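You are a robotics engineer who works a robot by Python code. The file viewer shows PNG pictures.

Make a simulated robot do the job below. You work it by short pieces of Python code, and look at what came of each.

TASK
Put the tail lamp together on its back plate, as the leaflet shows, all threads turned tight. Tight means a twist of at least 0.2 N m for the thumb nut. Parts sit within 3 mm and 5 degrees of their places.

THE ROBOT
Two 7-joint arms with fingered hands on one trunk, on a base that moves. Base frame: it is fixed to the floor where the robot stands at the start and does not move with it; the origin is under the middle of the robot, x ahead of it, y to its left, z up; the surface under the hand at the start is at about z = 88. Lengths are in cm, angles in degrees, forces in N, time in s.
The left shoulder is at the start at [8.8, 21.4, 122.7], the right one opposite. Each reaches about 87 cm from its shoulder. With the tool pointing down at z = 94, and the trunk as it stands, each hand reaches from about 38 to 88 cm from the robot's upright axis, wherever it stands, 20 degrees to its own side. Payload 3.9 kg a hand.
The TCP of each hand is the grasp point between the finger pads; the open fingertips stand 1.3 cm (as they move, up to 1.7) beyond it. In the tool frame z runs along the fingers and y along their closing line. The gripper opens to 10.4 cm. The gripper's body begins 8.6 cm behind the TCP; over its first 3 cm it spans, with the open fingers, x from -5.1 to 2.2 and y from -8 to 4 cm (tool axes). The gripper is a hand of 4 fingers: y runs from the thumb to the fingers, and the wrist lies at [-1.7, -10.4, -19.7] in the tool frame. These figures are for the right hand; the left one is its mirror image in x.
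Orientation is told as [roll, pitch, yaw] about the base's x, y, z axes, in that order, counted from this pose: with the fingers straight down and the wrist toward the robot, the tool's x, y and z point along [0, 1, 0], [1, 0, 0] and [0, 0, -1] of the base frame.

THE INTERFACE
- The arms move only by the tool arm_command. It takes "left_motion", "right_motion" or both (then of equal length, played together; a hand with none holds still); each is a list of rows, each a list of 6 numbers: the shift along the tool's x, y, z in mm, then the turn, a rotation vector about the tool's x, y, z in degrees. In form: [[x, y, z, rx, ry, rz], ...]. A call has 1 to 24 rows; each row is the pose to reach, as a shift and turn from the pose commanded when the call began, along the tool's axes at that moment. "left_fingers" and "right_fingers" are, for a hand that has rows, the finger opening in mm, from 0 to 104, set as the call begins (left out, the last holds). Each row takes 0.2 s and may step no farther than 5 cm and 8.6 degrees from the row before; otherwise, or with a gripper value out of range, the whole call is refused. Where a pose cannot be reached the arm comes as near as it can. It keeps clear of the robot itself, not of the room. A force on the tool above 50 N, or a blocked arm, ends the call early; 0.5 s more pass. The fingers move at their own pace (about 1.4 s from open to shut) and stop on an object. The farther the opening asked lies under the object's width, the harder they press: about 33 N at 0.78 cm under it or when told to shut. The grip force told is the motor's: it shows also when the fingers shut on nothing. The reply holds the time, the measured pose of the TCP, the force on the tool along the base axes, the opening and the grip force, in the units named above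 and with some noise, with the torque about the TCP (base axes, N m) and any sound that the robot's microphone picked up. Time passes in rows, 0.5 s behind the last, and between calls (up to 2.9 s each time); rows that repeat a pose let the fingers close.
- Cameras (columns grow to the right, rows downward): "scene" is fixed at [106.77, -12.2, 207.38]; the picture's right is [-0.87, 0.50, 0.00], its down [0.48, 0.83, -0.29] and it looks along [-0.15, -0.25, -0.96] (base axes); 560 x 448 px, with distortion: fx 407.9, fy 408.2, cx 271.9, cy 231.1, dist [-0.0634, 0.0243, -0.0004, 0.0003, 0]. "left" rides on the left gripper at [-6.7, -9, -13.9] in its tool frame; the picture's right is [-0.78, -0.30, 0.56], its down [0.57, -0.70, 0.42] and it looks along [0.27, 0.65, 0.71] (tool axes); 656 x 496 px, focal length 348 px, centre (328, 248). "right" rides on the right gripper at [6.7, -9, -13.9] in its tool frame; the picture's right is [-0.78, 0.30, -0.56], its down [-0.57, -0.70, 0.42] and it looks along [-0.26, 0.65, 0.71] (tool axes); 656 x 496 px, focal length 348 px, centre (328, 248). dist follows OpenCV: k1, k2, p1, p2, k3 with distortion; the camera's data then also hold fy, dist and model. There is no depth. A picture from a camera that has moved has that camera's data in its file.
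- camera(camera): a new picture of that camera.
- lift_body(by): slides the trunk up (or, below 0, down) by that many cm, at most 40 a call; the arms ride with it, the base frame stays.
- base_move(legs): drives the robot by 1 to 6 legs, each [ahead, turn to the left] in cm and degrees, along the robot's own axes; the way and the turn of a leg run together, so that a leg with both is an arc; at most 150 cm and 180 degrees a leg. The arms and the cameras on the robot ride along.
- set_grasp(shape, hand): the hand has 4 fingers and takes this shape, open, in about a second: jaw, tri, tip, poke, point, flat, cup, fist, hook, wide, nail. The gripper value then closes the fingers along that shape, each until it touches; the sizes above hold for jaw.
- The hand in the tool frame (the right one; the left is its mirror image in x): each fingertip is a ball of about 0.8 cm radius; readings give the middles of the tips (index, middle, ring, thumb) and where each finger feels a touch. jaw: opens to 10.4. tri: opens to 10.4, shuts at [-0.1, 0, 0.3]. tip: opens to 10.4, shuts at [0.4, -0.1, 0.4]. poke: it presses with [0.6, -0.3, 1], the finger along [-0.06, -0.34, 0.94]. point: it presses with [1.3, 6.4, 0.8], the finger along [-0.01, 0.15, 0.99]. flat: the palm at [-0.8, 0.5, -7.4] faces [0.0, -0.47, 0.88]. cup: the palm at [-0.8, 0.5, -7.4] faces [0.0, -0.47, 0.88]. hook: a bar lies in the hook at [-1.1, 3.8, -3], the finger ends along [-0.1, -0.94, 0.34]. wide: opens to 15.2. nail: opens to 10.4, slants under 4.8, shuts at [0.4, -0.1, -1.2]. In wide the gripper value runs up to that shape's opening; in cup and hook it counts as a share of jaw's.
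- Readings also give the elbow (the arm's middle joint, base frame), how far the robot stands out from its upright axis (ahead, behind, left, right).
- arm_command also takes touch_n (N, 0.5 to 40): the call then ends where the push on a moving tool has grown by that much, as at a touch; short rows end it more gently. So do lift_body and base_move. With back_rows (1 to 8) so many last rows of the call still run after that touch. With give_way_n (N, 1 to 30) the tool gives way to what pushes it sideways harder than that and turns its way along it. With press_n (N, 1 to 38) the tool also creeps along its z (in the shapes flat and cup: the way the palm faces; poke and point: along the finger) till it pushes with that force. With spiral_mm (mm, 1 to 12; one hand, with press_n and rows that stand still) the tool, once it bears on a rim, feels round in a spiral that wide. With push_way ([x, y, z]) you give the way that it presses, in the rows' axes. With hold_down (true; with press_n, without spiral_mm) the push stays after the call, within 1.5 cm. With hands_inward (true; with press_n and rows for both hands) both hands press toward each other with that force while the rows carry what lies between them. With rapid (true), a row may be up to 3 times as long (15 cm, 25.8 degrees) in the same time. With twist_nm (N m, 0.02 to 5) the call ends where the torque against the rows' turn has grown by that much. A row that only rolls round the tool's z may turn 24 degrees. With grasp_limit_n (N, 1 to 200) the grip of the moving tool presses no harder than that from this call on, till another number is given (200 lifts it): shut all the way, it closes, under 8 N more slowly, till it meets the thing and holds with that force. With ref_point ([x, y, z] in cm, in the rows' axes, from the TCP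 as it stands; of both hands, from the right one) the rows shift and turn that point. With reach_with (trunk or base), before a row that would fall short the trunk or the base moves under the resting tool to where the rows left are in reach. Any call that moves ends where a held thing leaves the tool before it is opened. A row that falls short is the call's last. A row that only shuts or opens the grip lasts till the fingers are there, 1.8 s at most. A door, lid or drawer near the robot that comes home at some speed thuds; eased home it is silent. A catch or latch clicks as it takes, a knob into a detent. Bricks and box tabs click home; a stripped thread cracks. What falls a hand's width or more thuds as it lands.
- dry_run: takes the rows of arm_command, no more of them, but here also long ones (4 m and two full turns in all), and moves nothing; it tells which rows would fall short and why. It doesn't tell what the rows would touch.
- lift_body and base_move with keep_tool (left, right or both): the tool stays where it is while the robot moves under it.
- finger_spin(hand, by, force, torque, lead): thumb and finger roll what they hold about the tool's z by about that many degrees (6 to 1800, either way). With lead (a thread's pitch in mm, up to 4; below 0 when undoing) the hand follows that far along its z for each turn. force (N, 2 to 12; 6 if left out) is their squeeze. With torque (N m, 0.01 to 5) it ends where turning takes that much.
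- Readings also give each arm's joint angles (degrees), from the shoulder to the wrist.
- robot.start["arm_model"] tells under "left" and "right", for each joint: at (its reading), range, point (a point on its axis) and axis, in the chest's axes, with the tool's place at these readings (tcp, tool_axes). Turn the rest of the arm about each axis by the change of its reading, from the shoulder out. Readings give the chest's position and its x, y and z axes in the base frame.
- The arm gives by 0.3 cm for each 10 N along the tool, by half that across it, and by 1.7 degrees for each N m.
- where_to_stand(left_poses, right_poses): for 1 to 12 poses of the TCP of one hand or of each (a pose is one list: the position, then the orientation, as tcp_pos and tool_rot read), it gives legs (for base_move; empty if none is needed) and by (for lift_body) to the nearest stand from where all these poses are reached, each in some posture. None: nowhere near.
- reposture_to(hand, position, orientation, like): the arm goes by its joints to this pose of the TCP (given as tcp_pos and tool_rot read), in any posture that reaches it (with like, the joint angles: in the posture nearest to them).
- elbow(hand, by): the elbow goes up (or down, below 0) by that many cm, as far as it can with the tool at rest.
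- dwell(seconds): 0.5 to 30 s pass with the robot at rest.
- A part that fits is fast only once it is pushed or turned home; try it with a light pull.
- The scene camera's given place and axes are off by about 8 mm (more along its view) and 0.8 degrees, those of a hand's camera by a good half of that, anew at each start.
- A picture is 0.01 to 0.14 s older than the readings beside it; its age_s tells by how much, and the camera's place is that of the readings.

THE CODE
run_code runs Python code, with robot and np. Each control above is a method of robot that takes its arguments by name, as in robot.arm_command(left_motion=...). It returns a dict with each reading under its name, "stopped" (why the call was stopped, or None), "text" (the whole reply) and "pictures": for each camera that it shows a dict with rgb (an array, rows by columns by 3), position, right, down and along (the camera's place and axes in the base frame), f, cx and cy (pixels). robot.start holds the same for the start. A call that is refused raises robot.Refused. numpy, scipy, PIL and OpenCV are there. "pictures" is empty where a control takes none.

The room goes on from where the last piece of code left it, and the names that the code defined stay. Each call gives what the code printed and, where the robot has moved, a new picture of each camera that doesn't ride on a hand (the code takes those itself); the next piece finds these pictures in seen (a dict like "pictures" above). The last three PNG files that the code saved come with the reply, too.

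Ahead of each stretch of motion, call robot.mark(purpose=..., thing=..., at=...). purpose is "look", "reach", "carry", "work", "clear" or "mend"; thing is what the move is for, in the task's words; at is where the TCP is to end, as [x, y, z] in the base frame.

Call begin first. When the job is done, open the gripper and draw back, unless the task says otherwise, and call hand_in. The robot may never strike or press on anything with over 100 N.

Request:
begin()

```text
The code runs in /workdir/runs/start0.
clock: 0.0
left_tcp_pos: [57.54, -10.35, 124.59]
left_tool_rot: [0.0, 0.0, 0.0]
left_wrist_force: [0.3, -0.8, -0.3]
left_ft_torque: [0.0, 0.0, 0.02]
left_finger_gap: 10.38
left_gripper_force: 0.0
left_shape: jaw
left_fingertips: [[-1.23, 5.95, 0.22], [1.15, 5.99, 0.42], [3.55, 5.95, 0.04], [-0.02, -6.03, 0.07]]
left_joint angles: [120.1, 33.8, -79.4, 66.7, -91.6, 84.1, -120.6]
left_elbow: [33.41, 22.42, 138.29]
right_tcp_pos: [42.19, -45.02, 115.77]
right_tool_rot: [0.0, 0.1, -0.1]
right_wrist_force: [-0.4, -0.8, 0.0]
right_ft_torque: [-0.02, 0.0, -0.01]
right_finger_gap: 10.37
right_gripper_force: 0.1
right_shape: jaw
right_fingertips: [[1.18, 5.93, 0.31], [-1.17, 5.94, 0.46], [-3.51, 5.86, 0.06], [-0.02, -6.04, 0.16]]
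right_joint angles: [-2.2, 64.6, 43.5, 128.7, 75.8, -103.1, 19.7]
right_elbow: [8.42, -49.25, 109.02]
trunk travel left (down, up): [-65.0, 29.0]
robot x, y, heading: [0.04, -0.6, -0.1]
stands out: [65.2, 23.5, 29.6, 56.5]
chest position: [-0.01, -0.06, 119.7]
chest axes: [[1.0, 0.0, -0.0002], [0.0, 1.0, 0.0002], [0.0002, -0.0002, 1.0]]
at 0 s; pictures: scene
```

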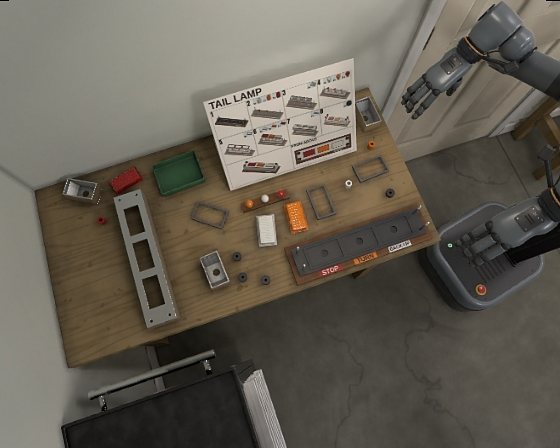

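```python
from PIL import Image
import numpy as np, os
print(robot.start.keys())
print(robot.start['pictures'].keys())
p=robot.start['pictures']['scene']
print({k:v for k,v in p.items() if k!='rgb'})
print(robot.start['arm_model'])
r=robot.camera(camera='scene'); print(r['text'])
im=Image.fromarray(r['pictures']['scene']['rgb'])
im.crop((180,40,460,300)).resize((1400,1300),Image.LANCZOS).save('s1.png')
for c in ['left','right']:
    r=robot.camera(camera=c)
    Image.fromarray(r['pictures'][c]['rgb']).save(c+'.png')
    print({k:v for k,v in r['pictures'][c].items() if k!='rgb'})
print(os.listdir('.'))
```

```text
dict_keys(['stopped', 'text', 'clock', 'left_tcp_pos', 'left_tool_rot', 'left_wrist_force', 'left_ft_torque', 'left_finger_gap', 'left_gripper_force', 'left_shape', 'left_fingertips', 'left_joint angles', 'left_elbow', 'right_tcp_pos', 'right_tool_rot', 'right_wrist_force', 'right_ft_torque', 'right_finger_gap', 'right_gripper_force', 'right_shape', 'right_fingertips', 'right_joint angles', 'right_elbow', 'trunk travel left (down, up)', 'robot x, y, heading', 'stands out', 'chest position', 'chest axes', 'pictures', 'arm_model'])
dict_keys(['scene', 'right', 'left'])
{'position': array([106.77, -12.2 , 207.38]), 'right': array([-0.8671,  0.4981,  0.    ]), 'down': array([ 0.4763,  0.8292, -0.2926]), 'along': array([-0.1457, -0.2537, -0.9562]), 'f': 407.9, 'cx': 271.9, 'cy': 231.1, 'fy': 408.2, 'dist': array([-0.0634,  0.0243, -0.0004,  0.0003,  0.    ]), 'model': 'radial', 'age_s': 0.111}
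{'left': {'at': [120.06, 33.75, -79.42, 66.66, -91.55, 84.06, -120.57], 'range': [[-66.0, 170.0], [-23.0, 147.0], [-147.0, 147.0], [2.0, 144.0], [-164.0, 164.0], [-115.0, 115.0], [-172.0, 172.0]], 'point': [[6.98, 15.38, 0.01], [8.76, 21.42, 2.95], [15.95, 22.55, 7.66], [33.19, 22.24, 18.68], [40.37, 14.43, 22.58], [46.96, -8.54, 24.54], [50.27, -8.54, 20.15]], 'axis': [[0.0, -0.9554, -0.2954], [-0.5011, -0.2556, 0.8268], [-0.8295, -0.1305, -0.5431], [0.5379, 0.0753, -0.8396], [-0.4668, 0.856, -0.2222], [0.6872, 0.5093, 0.5181], [-0.602, -0.0001, 0.7985]], 'slides': [False, False, False, False, False, False, False], 'tcp': [57.41, -10.22, 4.89], 'tool_axes': [[-0.0006, 1.0, -0.0004], [1.0, 0.0006, 0.0002], [0.0002, -0.0004, -1.0]]}, 'right': {'at': [-2.19, 64.57, 43.49, 128.73, 75.85, -103.05, 19.67], 'range': [[-66.0, 170.0], [-23.0, 147.0], [-147.0, 147.0], [2.0, 144.0], [-164.0, 164.0], [-115.0, 115.0], [-172.0, 172.0]], 'point': [[6.98, -15.33, 0.01], [6.9, -22.28, 0.01], [6.68, -30.12, -3.71], [8.37, -49.3, -10.61], [16.21, -48.39, -2.51], [31.69, -46.58, 15.71], [35.0, -46.58, 11.32]], 'axis': [[0.0, -0.9553, 0.2957], [-0.9993, 0.0113, 0.0363], [-0.0258, -0.903, -0.4288], [-0.6675, -0.3038, 0.6798], [0.5966, 0.328, 0.7324], [0.2688, -0.9416, 0.2027], [0.6019, -0.0002, -0.7986]], 'slides': [False, False, False, False, False, False, False], 'tcp': [42.14, -44.91, -3.95], 'tool_axes': [[0.0, 1.0, -0.0002], [1.0, 0.0, 0.0001], [0.0001, -0.0002, -1.0]]}}
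taken
{'position': array([ 48.53, -17.11, 138.48]), 'right': array([-0.2963, -0.7754, -0.5576]), 'down': array([-0.7011,  0.573 , -0.4244]), 'along': array([ 0.6486,  0.2651, -0.7135]), 'f': 348.5, 'cx': 328.0, 'cy': 248.0, 'age_s': 0.038}
{'position': array([ 33.22, -38.2 , 129.67]), 'right': array([ 0.2969, -0.775 ,  0.5579]), 'down': array([-0.7015, -0.5734, -0.4233]), 'along': array([ 0.6479, -0.2657, -0.7139]), 'f': 348.5, 'cx': 328.0, 'cy': 248.0, 'age_s': 0.05}
['now.json', '.link', '.new', '.mark', '.shown', 's1.png', 'printed.txt', 'left.png', 'pics', 'right.png']
at 0 s; pictures: s1.png, left.png, right.png
```

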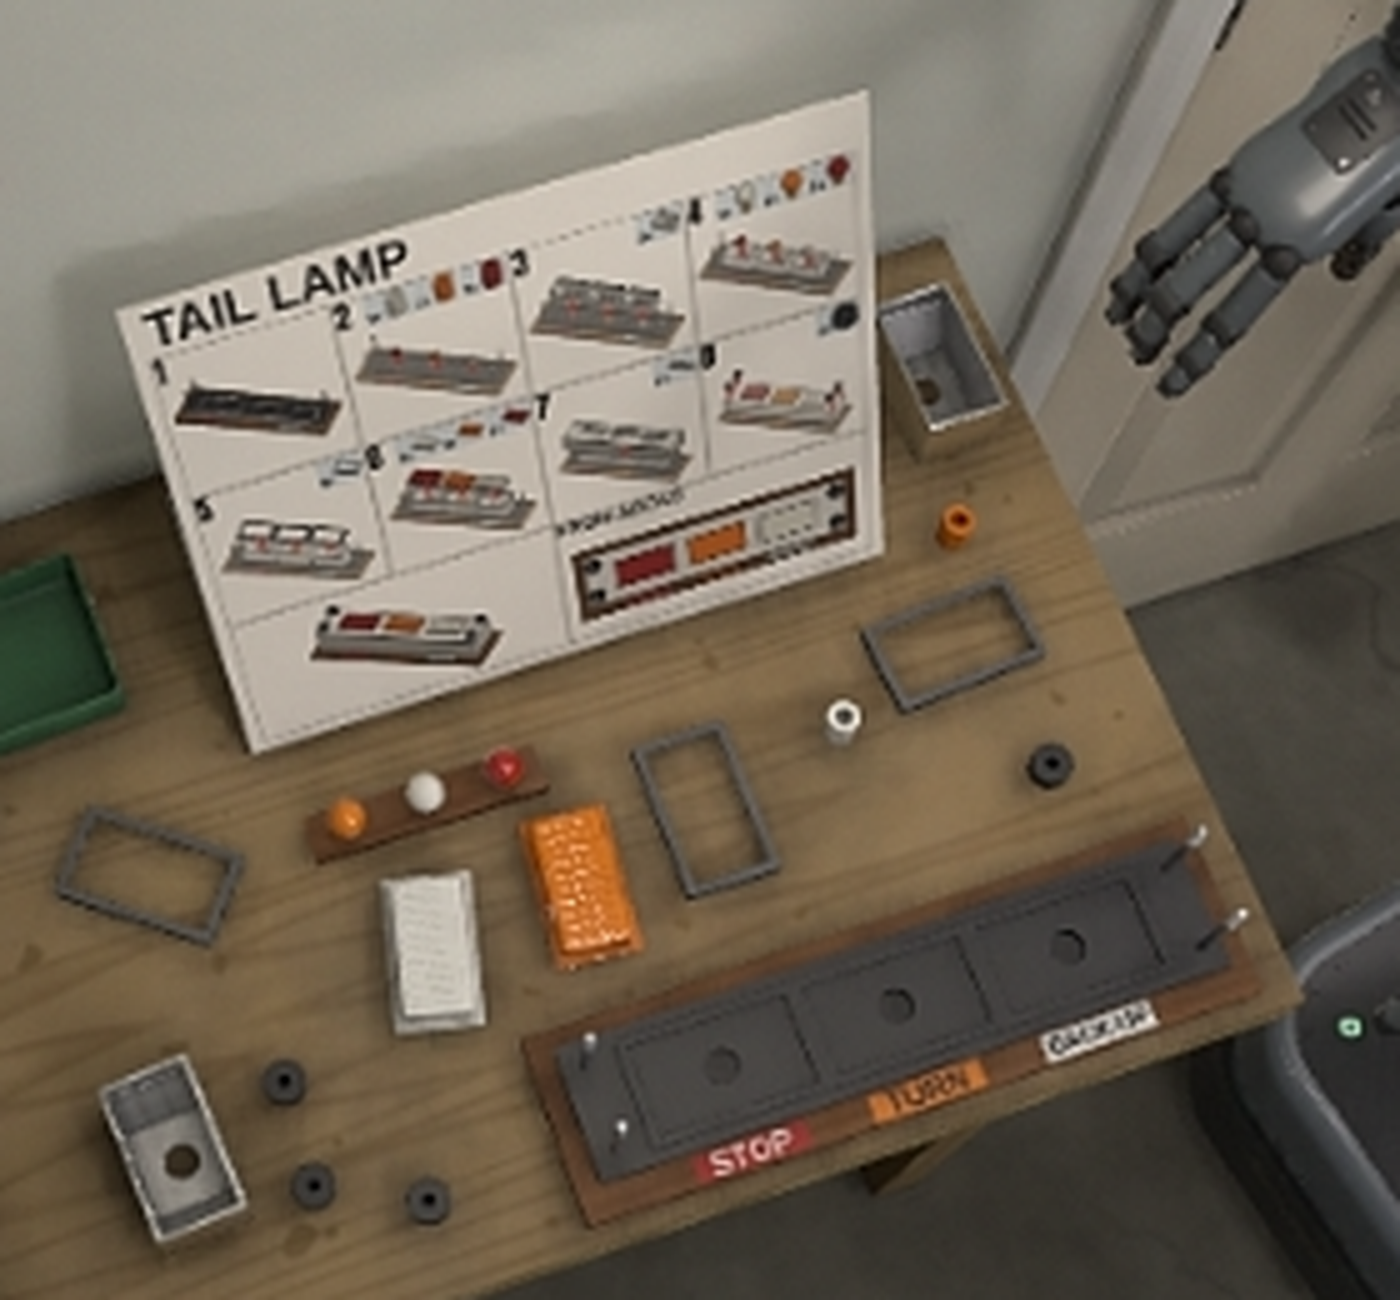

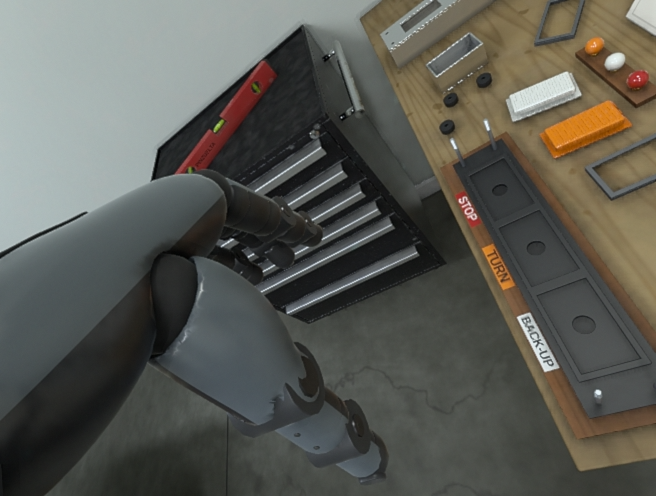

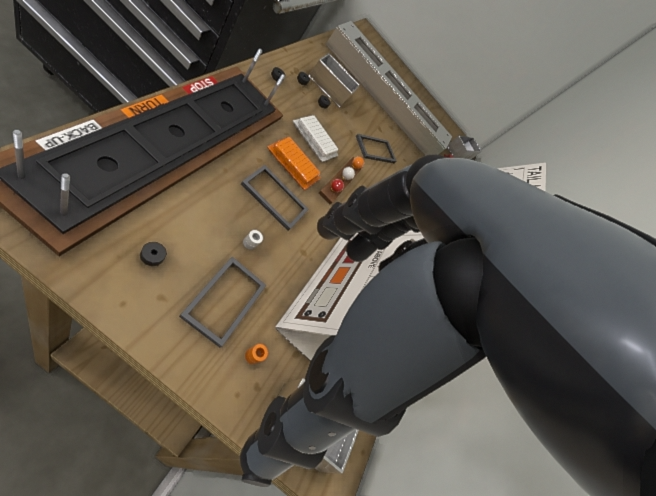

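```python
import cv2
from scipy.spatial.transform import Rotation as Rot
np.set_printoptions(precision=2,suppress=True,linewidth=160)
def camR(p): return np.array([p['right'],p['down'],p['along']],float)
def Kof(p): return np.array([[p['f'],0,p['cx']],[0,p.get('fy',p['f']),p['cy']],[0,0,1.]])
def Dof(p): return np.array(p.get('dist',np.zeros(5)),float)
def proj(p,X):
    X=np.atleast_2d(np.array(X,float)); R=camR(p)
    c=(X-np.array(p['position']))@R.T
    x=c[:,0]/c[:,2]; y=c[:,1]/c[:,2]
    k1,k2,p1,p2,k3=Dof(p); r2=x*x+y*y; s=1+k1*r2+k2*r2**2+k3*r2**3
    xd=x*s+2*p1*x*y+p2*(r2+2*x*x); yd=y*s+p1*(r2+2*y*y)+2*p2*x*y
    return np.stack([xd*p['f']+p['cx'],yd*p.get('fy',p['f'])+p['cy']],1)
def ray(p,uv):
    n=cv2.undistortPoints(np.array([[uv]],float),Kof(p),Dof(p))[0,0]
    d=camR(p).T@np.array([n[0],n[1],1.]); return np.array(p['position'],float),d/np.linalg.norm(d)
def onz(p,uv,z):
    o,d=ray(p,uv); return o+d*(z-o[2])/d[2]
def tri(obs):
    A=np.zeros((3,3));b=np.zeros(3)
    for p,uv in obs:
        o,d=ray(p,uv); M=np.eye(3)-np.outer(d,d); A+=M;b+=M@o
    X=np.linalg.solve(A,b)
    return X,[float(np.linalg.norm(proj(p,X)[0]-uv)) for p,uv in obs]
def grab(c,n=1):
    ps=[robot.camera(camera=c)['pictures'][c] for i in range(n)]
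    p=dict(ps[-1]); p['rgb']=np.mean([q['rgb'].astype(float) for q in ps],0).round().astype(np.uint8); return p
def zoom(p,box,s,name,step=None):
    x0,y0,x1,y1=box
    im=cv2.resize(p['rgb'][y0:y1,x0:x1],None,fx=s,fy=s,interpolation=cv2.INTER_CUBIC)
    im=np.ascontiguousarray(im)
    step=step or (10 if s>=5 else 20)
    for x in range((x0//step+1)*step,x1,step):
        X=int((x-x0+.5)*s); cv2.line(im,(X,0),(X,8),(255,255,0),1); cv2.putText(im,str(x),(X-12,20),0,0.38,(255,255,0),1)
    for y in range((y0//step+1)*step,y1,step):
        Y=int((y-y0+.5)*s); cv2.line(im,(0,Y),(8,Y),(255,255,0),1); cv2.putText(im,str(y),(9,Y+4),0,0.38,(255,255,0),1)
    Image.fromarray(im).save(name); return im
S0=grab('scene',12); L0=grab('left',4); R0=grab('right',4)
print(robot.camera(camera='scene').keys())
print(tri([(S0,(393.5,229)),(L0,(583,324)),(R0,(107,163))]))
print(tri([(S0,(359,241)),(L0,(536,248)),(R0,(177,130))]))
print(tri([(S0,(324.3,253)),(L0,(499.5,189.5)),(R0,(227,106))]))
print(tri([(S0,(280.5,193.2)),(L0,(637,78)),(R0,(338,185))]))
for uv in [(440,239),(368,87),(37,191),(69,366),(230,190),(356,151)]:
    print(uv,onz(S0,uv,75),onz(S0,uv,88))
zoom(S0,(200,50,370,195),8,'a.png')
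zoom(S0,(50,140,290,340),6,'b.png')
```

```text
dict_keys(['stopped', 'text', 'taken', 'pictures'])
(array([ 58.14, -24.37,  92.82]), [3.0979539962702436, 12.515261406100189, 7.115057144157346])
(array([ 68.72, -26.36,  92.35]), [3.375724603264768, 7.39655323259823, 5.323630533062185])
(array([ 79.37, -28.34,  92.08]), [3.664784930171063, 5.412165306801229, 5.005665261487834])
(array([ 81.48, -50.24,  92.22]), [5.346394405624621, 10.026449178246523, 5.75031348316521])
(440, 239) [ 38.34 -16.34  75.  ] [ 45.06 -15.94  88.  ]
(368, 87) [ 25.66 -79.16  75.  ] [ 33.62 -72.58  88.  ]
(37, 191) [ 151.92 -102.08   75.  ] [147.48 -93.26  88.  ]
(69, 366) [163.95 -40.66  75.  ] [158.34 -37.87  88.  ]
(230, 190) [ 91.84 -67.7   75.  ] [ 93.3  -62.25  88.  ]
(356, 151) [ 45.01 -58.46  75.  ] [ 51.07 -53.92  88.  ]
at 0 s; pictures: a.png, b.png
```

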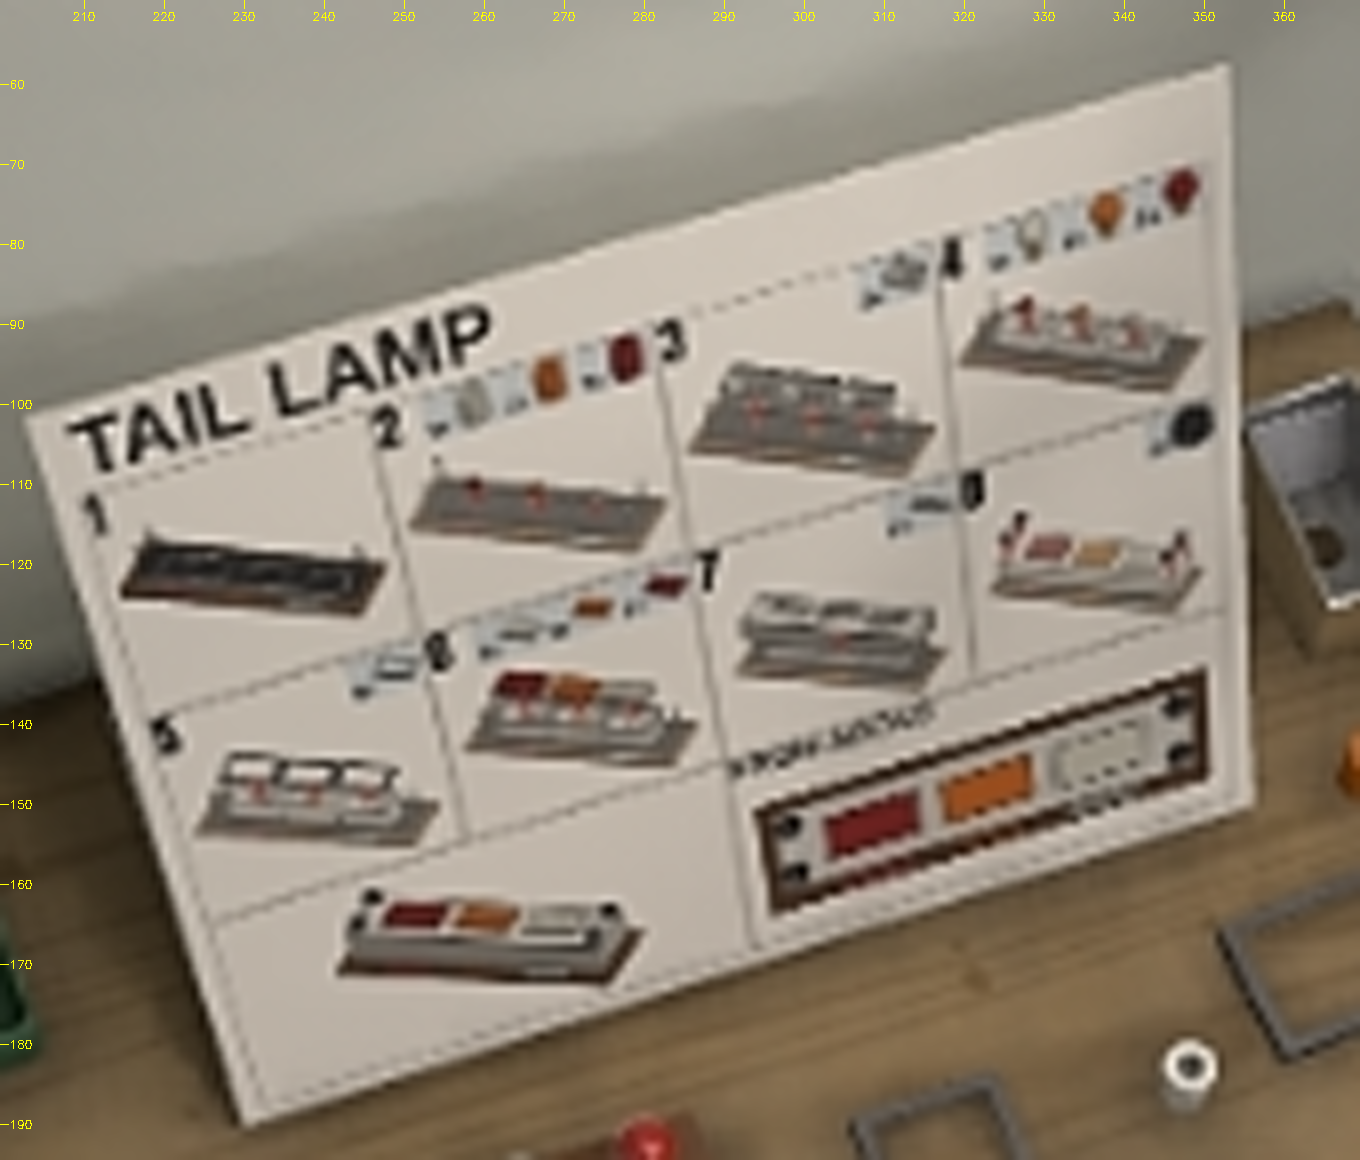

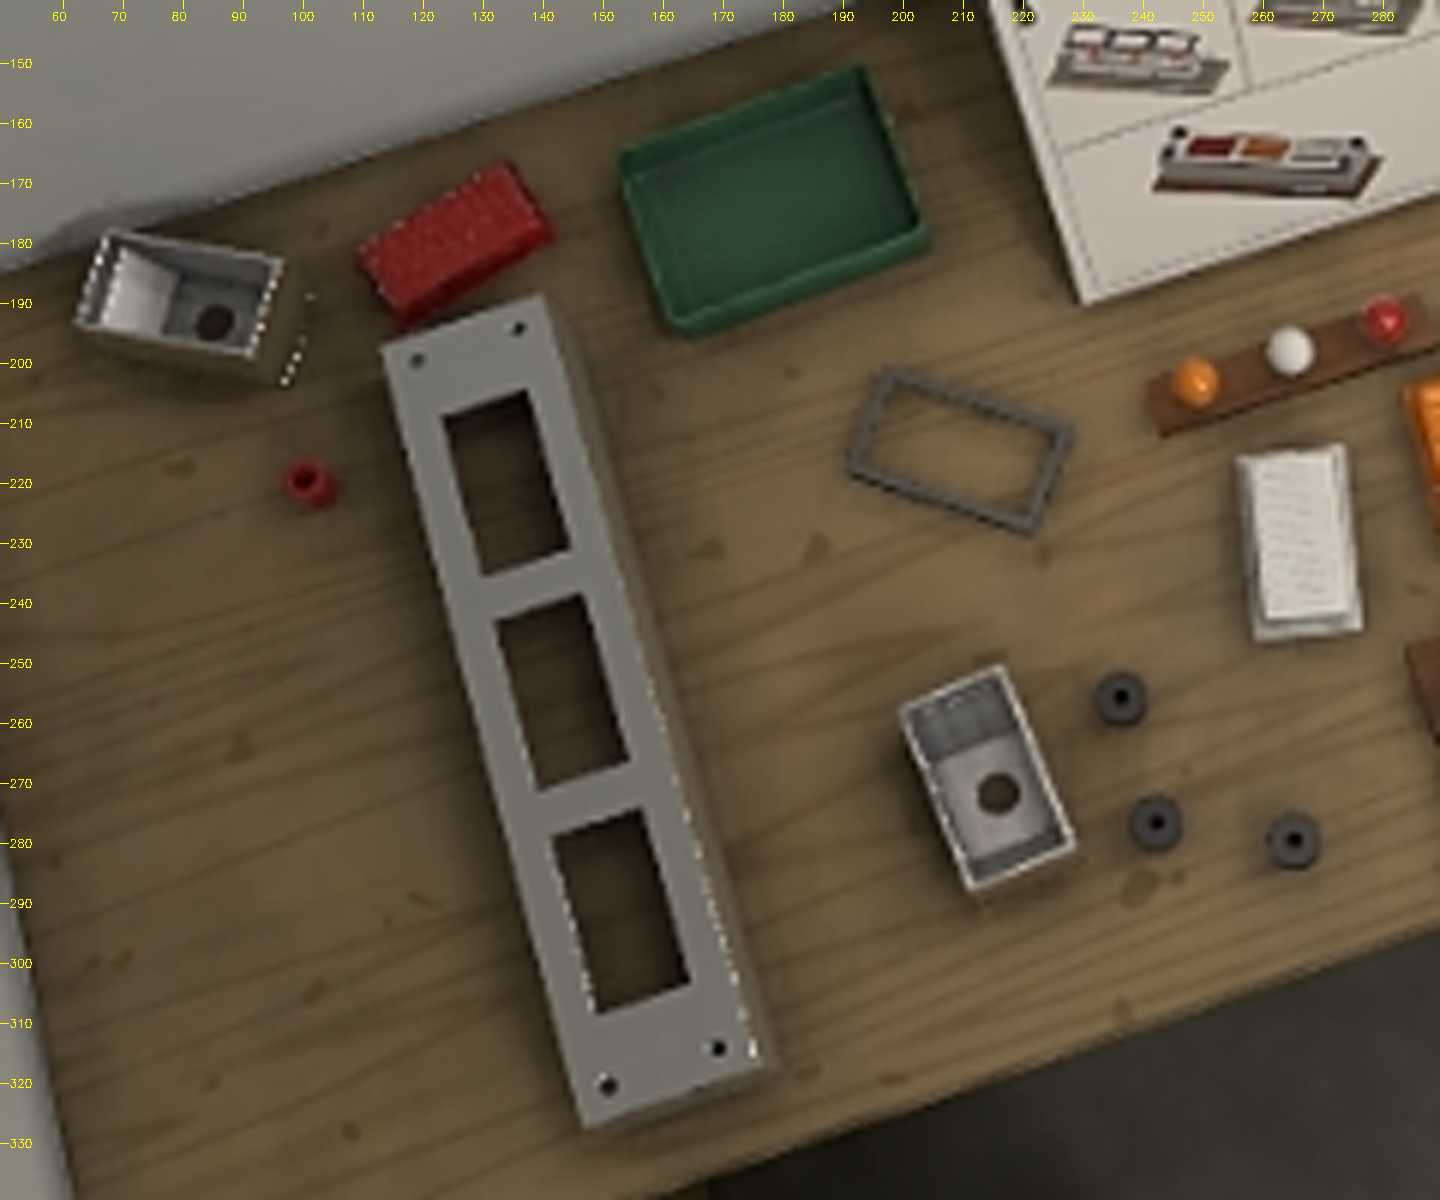

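```python
zoom(L0,(330,0,656,250),4,'a.png',step=20)
zoom(R0,(0,10,340,270),4,'b.png',step=20)
zoom(S0,(225,130,450,300),6,'c.png',step=10)
```

```text
at 0 s; pictures: a.png, b.png, c.png
```

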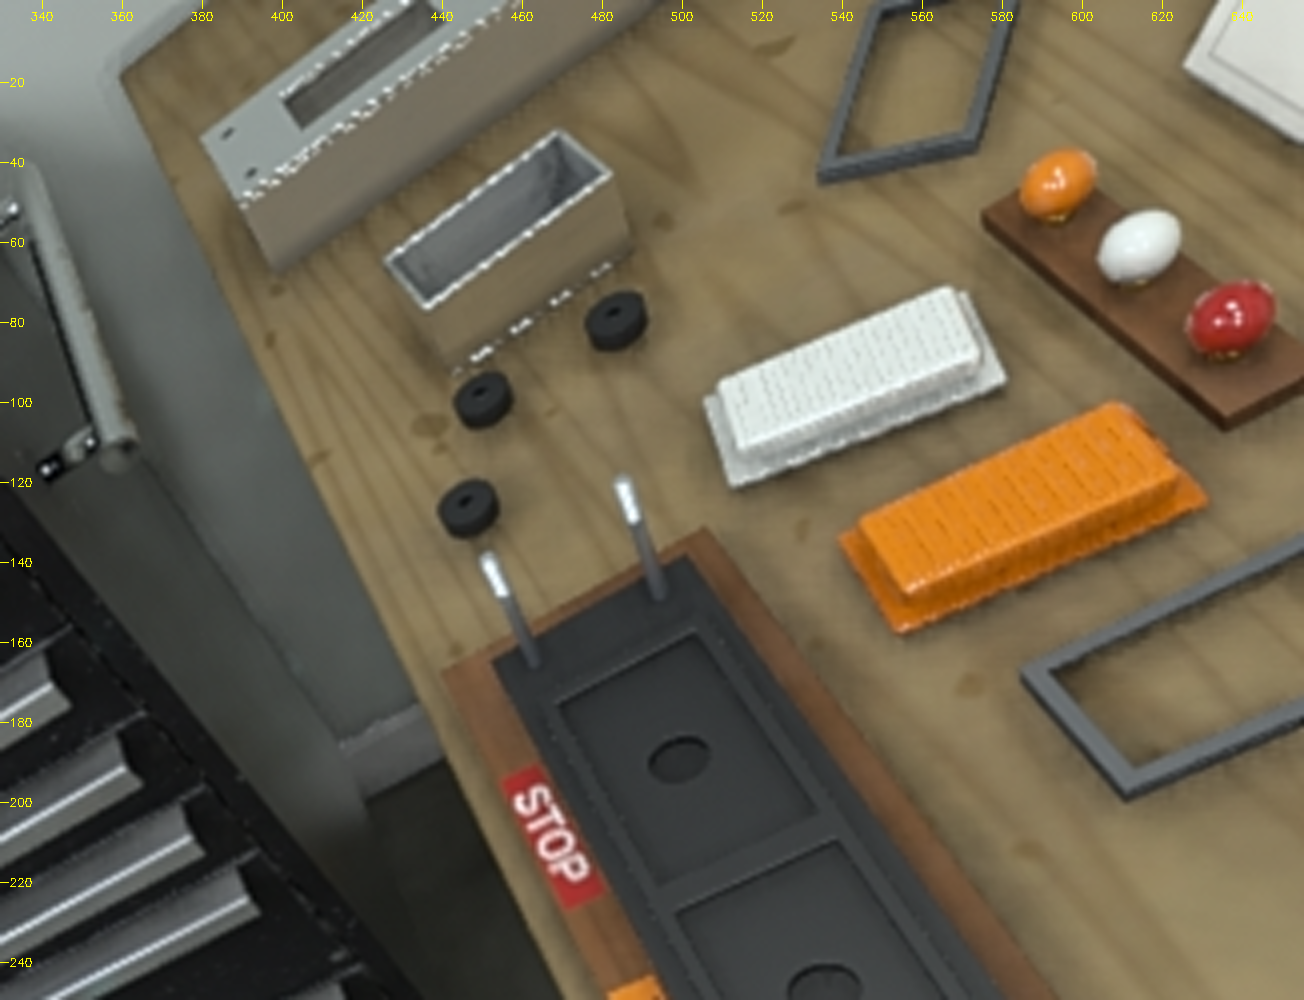

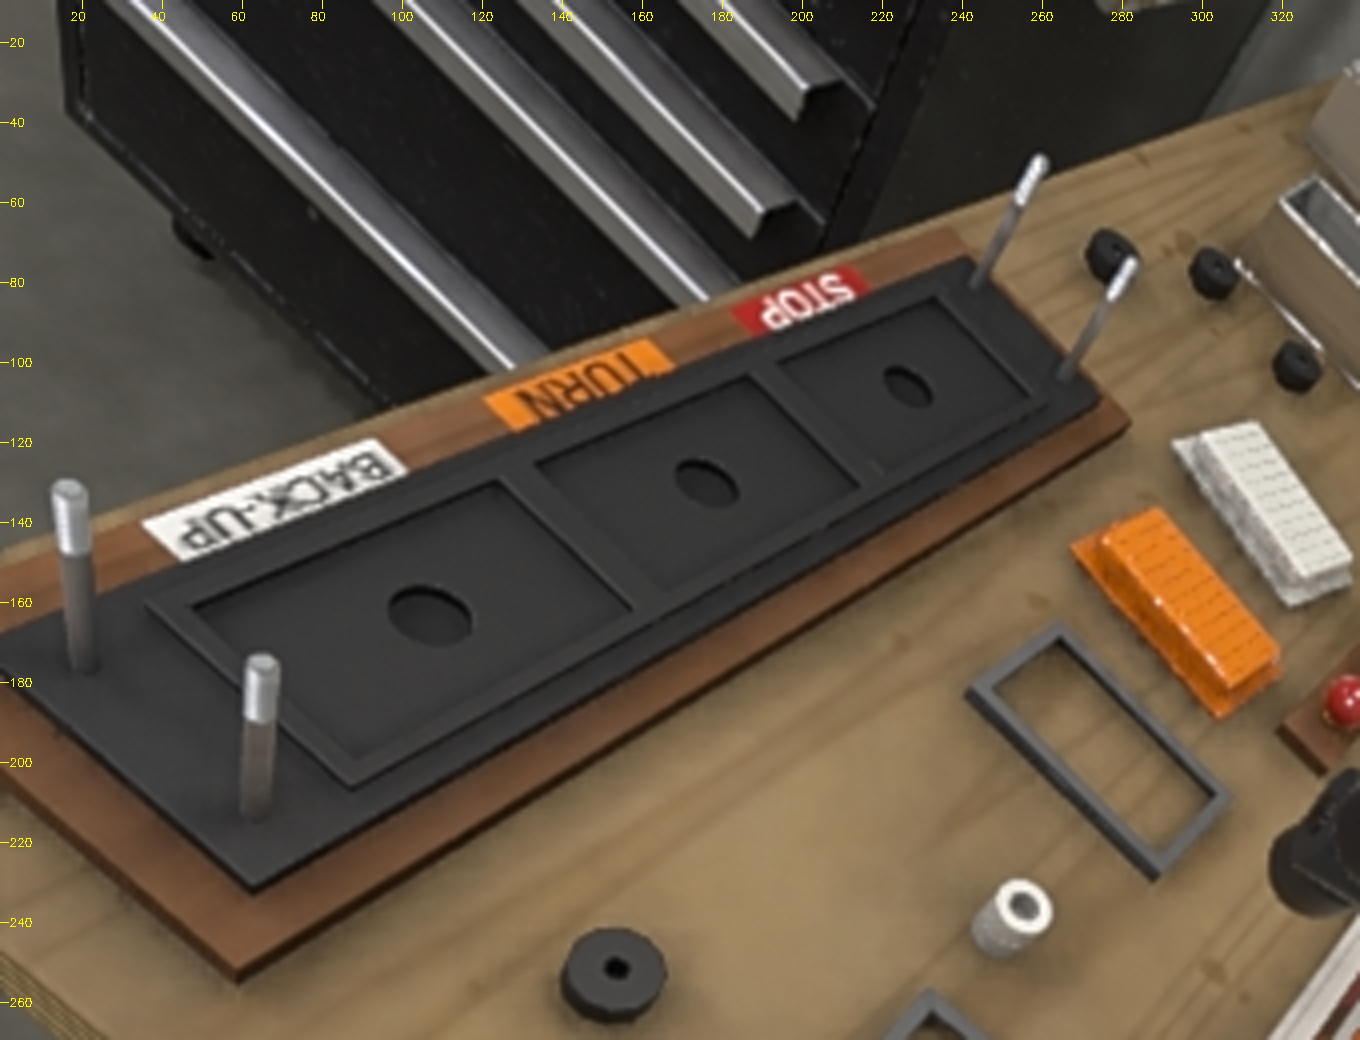

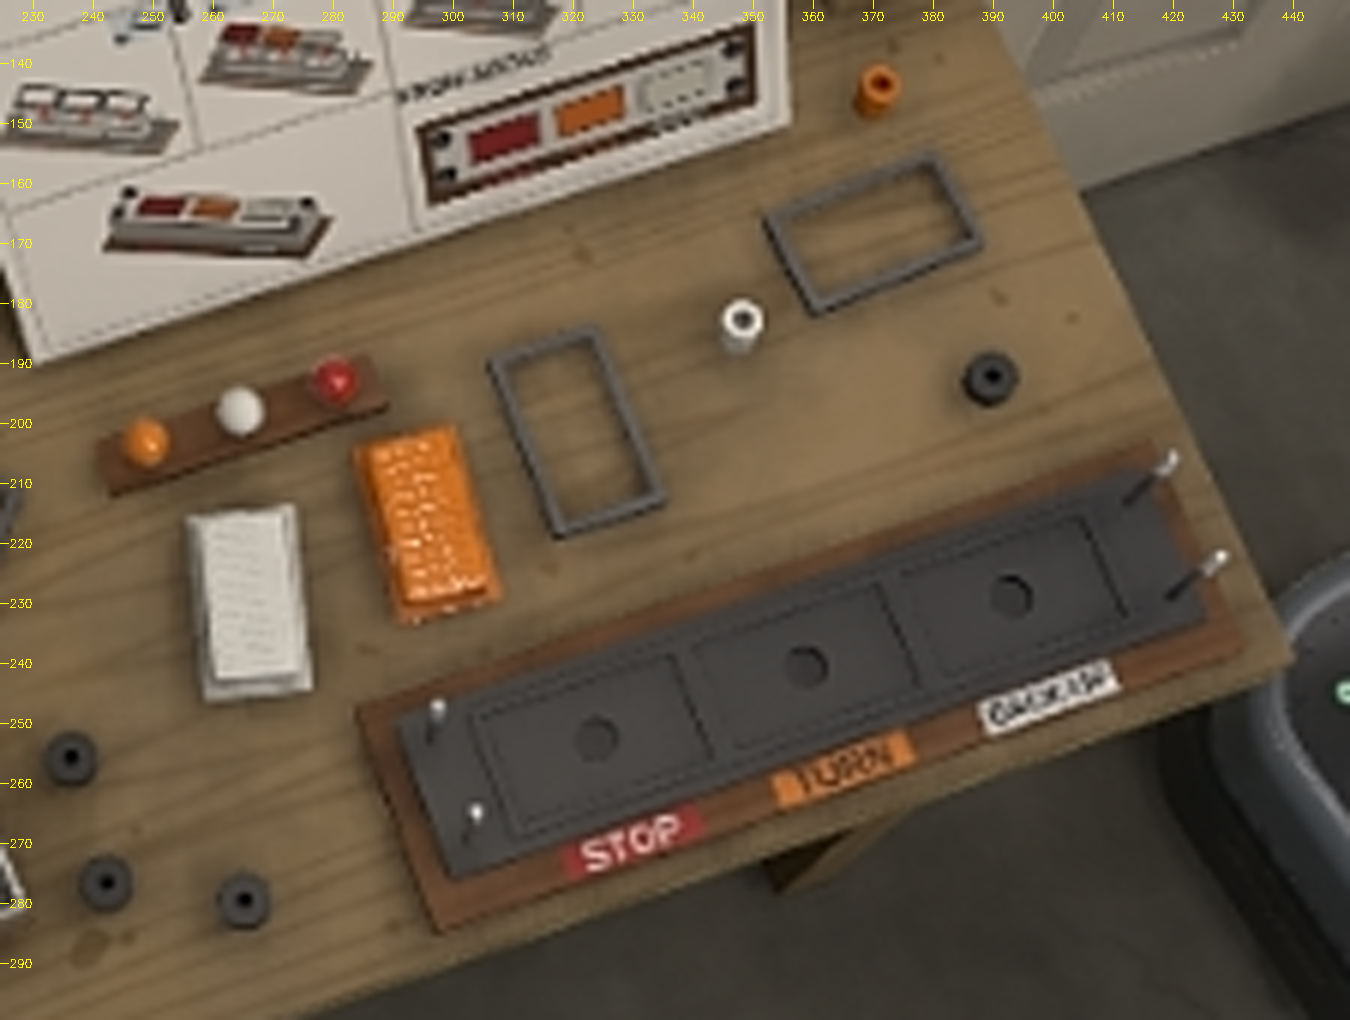

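```python
from scipy.optimize import least_squares
obs={
'nutA':dict(S=(265.2,279.5),L=(445.5,125)),
'nutB':dict(S=(242.2,276.6),L=(449.25,97.75)),
'nutC':dict(S=(236.2,255.6),L=(482.5,78)),
'sSF':dict(L=(451.3,138.8),R=(259.25,49.5),S=(303.8,264.8)),
'sSB':dict(L=(485.25,120),R=(282,74.75),S=(297.5,247.3)),
'sBF':dict(R=(16.75,131.5),S=(428,222.2),L=(598,394)),
'sBB':dict(R=(65,175),S=(420,205.7)),
'hS':dict(L=(499.25,189.25),R=(226.5,106),S=(324,252.5)),
'hT':dict(R=(176.25,130.25),S=(359,240.5),L=(536,248)),
'hB':dict(R=(107,163.25),S=(393,228.8),L=(583.5,324)),
'nutD':dict(R=(153.75,251.5),S=(390,192.2)),
'sockW':dict(R=(255.5,236),S=(348.3,182.7)),
'sockO':dict(R=(259,353),S=(371.5,143.3)),
'bO':dict(L=(594,45.5),S=(249,203),R=(357,163)),
'bW':dict(L=(614.5,61),S=(264.5,198),R=(348,173)),
'bR':dict(L=(637.25,79),S=(280.3,193),R=(337,185)),
'bdBL':dict(L=(505.5,131.5),R=(282,114.5),S=(284,247.5)),
'bdFL':dict(L=(440,167.5),R=(237.5,66.25),S=(297.3,285.3)),
'bdBR':dict(R=(59,251.5),S=(417,202.5)),
'tFL':dict(L=(359.75,18.75),S=(69,366)),
'tFR':dict(L=(579,470),S=(440,239)),
}
def adj(p,d):
    q=dict(p); R=camR(p); Rn=Rot.from_rotvec(np.radians(d[3:])).as_matrix()@R
    q['position']=np.array(p['position'])+R.T@d[:3]; q['right'],q['down'],q['along']=Rn; return q
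cams=dict(S=S0,L=L0,R=R0); names=list(obs)
X0=np.array([tri([(cams[c],uv) for c,uv in obs[n].items()])[0] for n in names])
def res(v):
    cs={c:adj(cams[c],v[6*i:6*i+6]) for i,c in enumerate('SLR')}
    X=v[18:].reshape(-1,3); r=[]
    for n,x in zip(names,X):
        for c,uv in obs[n].items(): r+=list((proj(cs[c],x)[0]-uv)/0.6)
    r+=list(v[:6]/[.6,.6,1.,.6,.6,.6])+list(v[6:18]/([.35]*3+[.4]*3+[.35]*3+[.4]*3))
    return np.array(r)
s=least_squares(res,np.r_[np.zeros(18),X0.ravel()],loss='soft_l1')
print(s.x[:18].reshape(3,6), np.abs(s.fun[:-18]).max()*.6)
for n,x in zip(names,s.x[18:].reshape(-1,3)): print(n,x)
SA=adj(S0,s.x[:6]);LA=adj(L0,s.x[6:12]);RA=adj(R0,s.x[12:18])
zoom(S0,(40,330,320,448),5,'a.png',step=10)
zoom(L0,(140,0,460,330),4,'b.png',step=20)
```

```text
[[-0.    0.15  0.49  1.26  0.4   0.07]
 [-0.16  0.13 -0.06  0.17  0.05 -0.31]
 [ 0.19  0.08  0.1   0.15 -0.39  0.09]] 1.1644804856891824
nutA [ 99.91 -29.65  89.57]
nutB [105.29 -33.71  89.55]
nutC [103.86 -39.98  89.49]
sSF [ 89.09 -26.83  96.85]
sSB [ 88.04 -31.93  96.75]
sBF [ 52.28 -19.76  96.8 ]
sBB [ 51.31 -24.9   96.75]
hS [ 81.05 -27.95  90.07]
hT [ 70.12 -25.88  90.05]
hB [ 59.33 -23.78  89.99]
nutD [ 53.23 -34.06  89.45]
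sockW [ 62.99 -42.9   90.12]
sockO [ 49.13 -50.67  89.9 ]
bO [ 92.83 -52.28  90.16]
bW [ 87.93 -51.33  90.27]
bR [ 82.99 -50.34  90.26]
bdBL [ 90.35 -35.23  89.13]
bdFL [ 92.59 -23.95  89.23]
bdBR [ 47.84 -27.25  89.28]
tFL [160.42 -35.8   87.84]
tFR [ 47.88 -14.08  88.16]
at 0 s; pictures: a.png, b.png
```

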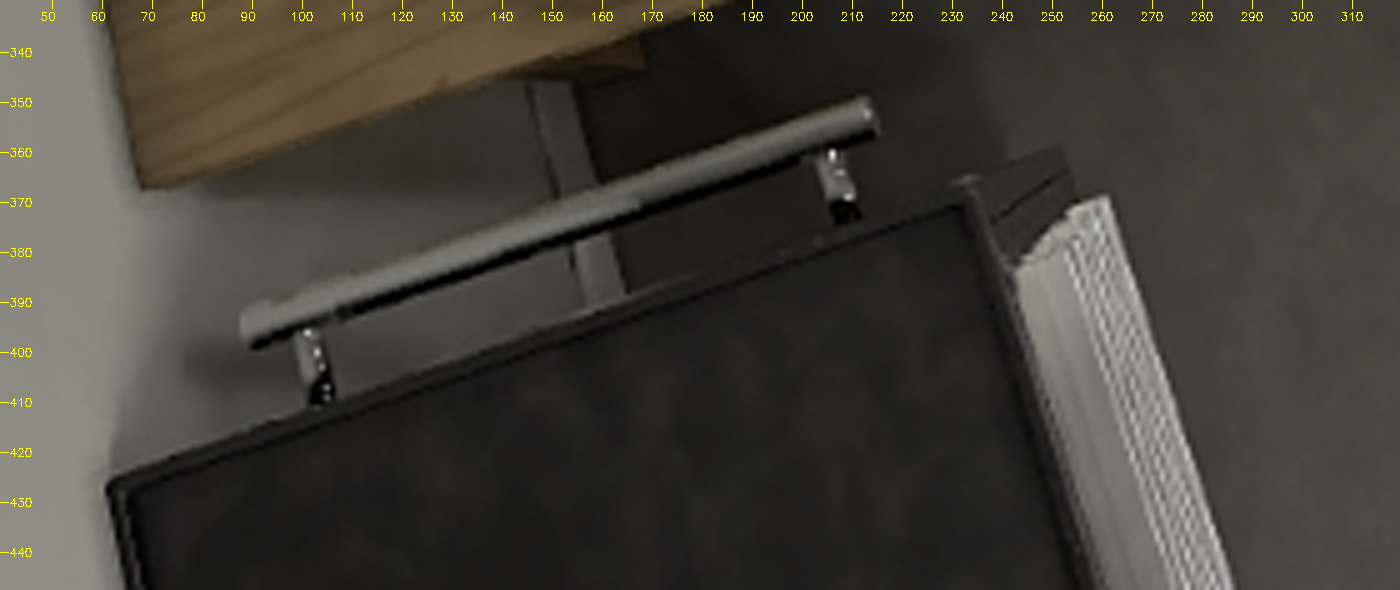

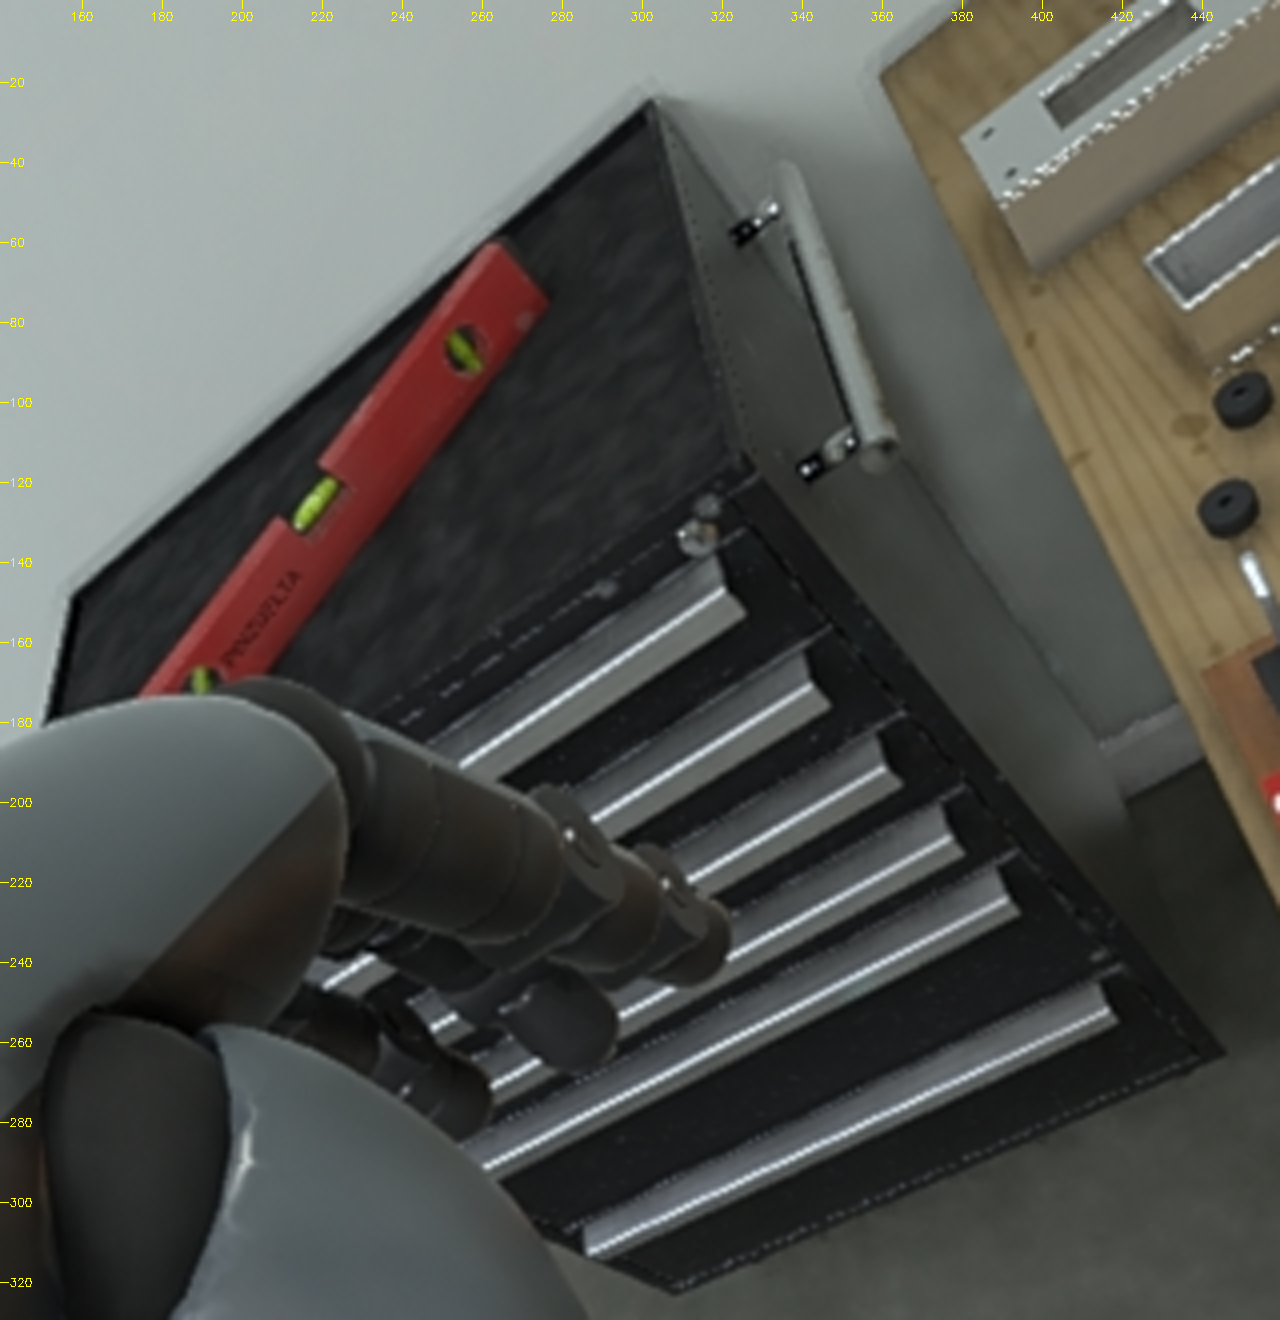

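```python
P0=dict(zip(names,s.x[18:].reshape(-1,3)))
d=P0['hS']-P0['hB']; angL=np.degrees(np.arctan2(d[1],d[0])); HEAD=angL-90; print(angL,HEAD)
eA=np.array([np.cos(np.radians(HEAD)),np.sin(np.radians(HEAD)),0]); eL=np.array([-eA[1],eA[0],0]); O=np.array([P0['hT'][0],P0['hT'][1],0])
def toW(X): X=np.array(X,float)-O; return np.array([X@eA,X@eL,X[...,2]]).T
def frW(a,l=None,z=None):
    if l is None: a,l,z=a
    return O+a*eA+l*eL+np.array([0,0,z])
def ortho(p,ar,lr,z,ppc,name=None,grid=5):
    A=np.arange(ar[1],ar[0],-1/ppc); Lx=np.arange(lr[1],lr[0],-1/ppc)
    aa,ll=np.meshgrid(A,Lx,indexing='ij')
    X=O+aa[...,None]*eA+ll[...,None]*eL+np.array([0,0,z])
    uv=proj(p,X.reshape(-1,3)).reshape(len(A),len(Lx),2).astype(np.float32)
    im=cv2.remap(p['rgb'],uv[...,0],uv[...,1],cv2.INTER_CUBIC)
    if name:
        im2=im.copy()
        for a in np.arange(np.ceil(ar[0]/grid)*grid,ar[1],grid):
            Y=int(round((ar[1]-a)*ppc)); cv2.line(im2,(0,Y),(10,Y),(255,255,0),1); cv2.putText(im2,'%g'%a,(11,Y+4),0,0.4,(255,255,0),1)
            for l in np.arange(np.ceil(lr[0]/grid)*grid,lr[1],grid):
                cv2.circle(im2,(int(round((lr[1]-l)*ppc)),Y),1,(0,255,255),-1)
        for l in np.arange(np.ceil(lr[0]/grid)*grid,lr[1],grid):
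            Xp=int(round((lr[1]-l)*ppc)); cv2.line(im2,(Xp,0),(Xp,10),(255,255,0),1); cv2.putText(im2,'%g'%l,(Xp-10,22),0,0.4,(255,255,0),1)
        Image.fromarray(im2).save(name)
    return im
for n in P0: print(n,toW(P0[n]))
for n,a,b in [('chest top near',(232.5,365.5),(324.5,112.5)),('chest top far',(61,426),(302.5,24)),('handle near',(213,352.5),(358.5,112.5)),('chest bottom',(251,359),(445,262))]:
    X,e=tri([(SA,a),(LA,b)]); print(n,X,toW(X),e)
print('robot',toW([0,0,0]))
print('chest far bottom',toW(onz(LA,(308,322),10)))
ortho(SA,(-25,60),(-35,100),88,11,'a.png');
```

```text
-10.858800398050294 -100.85880039805029
nutA [-1.91 29.97 89.57]
nutB [ 1.07 36.02 89.55]
nutC [ 7.5  35.79 89.49]
sSF [-2.64 18.81 96.85]
sSB [ 2.57 18.74 96.75]
sBF [ -2.65 -18.67  96.8 ]
sBB [  2.58 -18.66  96.75]
hS [-0.03 11.12 90.07]
hT [ 0.    0.   90.05]
hB [ -0.03 -10.99  89.99]
nutD [ 11.22 -15.05  89.45]
sockW [18.06 -3.79 90.12]
sockO [ 28.3  -15.94  89.9 ]
bO [21.65 27.28 90.16]
bW [21.64 22.29 90.27]
bR [21.6  17.25 90.26]
bdBL [ 5.38 21.63 89.13]
bdFL [-6.12 21.71 89.23]
bdBR [  5.54 -21.62  89.28]
tFL [-7.27 90.55 87.84]
tFR [ -7.4  -24.07  88.16]
chest top near [118.68 -13.13  97.02] [-21.66  45.29  97.02] [0.41585926406999574, 0.49822500555078286]
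chest top far [163.91 -21.6   96.9 ] [-21.87  91.31  96.9 ] [0.4874982243858225, 0.4454083357800467]
handle near [122.69 -19.01  88.66] [-16.65  50.34  88.66] [0.2696902631061212, 0.32537952505633183]
chest bottom [119.08 -12.51  13.19] [-22.35  45.56  13.19] [0.2838879046219415, 0.33014333528265793]
robot [-12.2  -73.74   0.  ]
chest far bottom [-91.97  47.71  10.  ]
at 0 s; pictures: a.png
```

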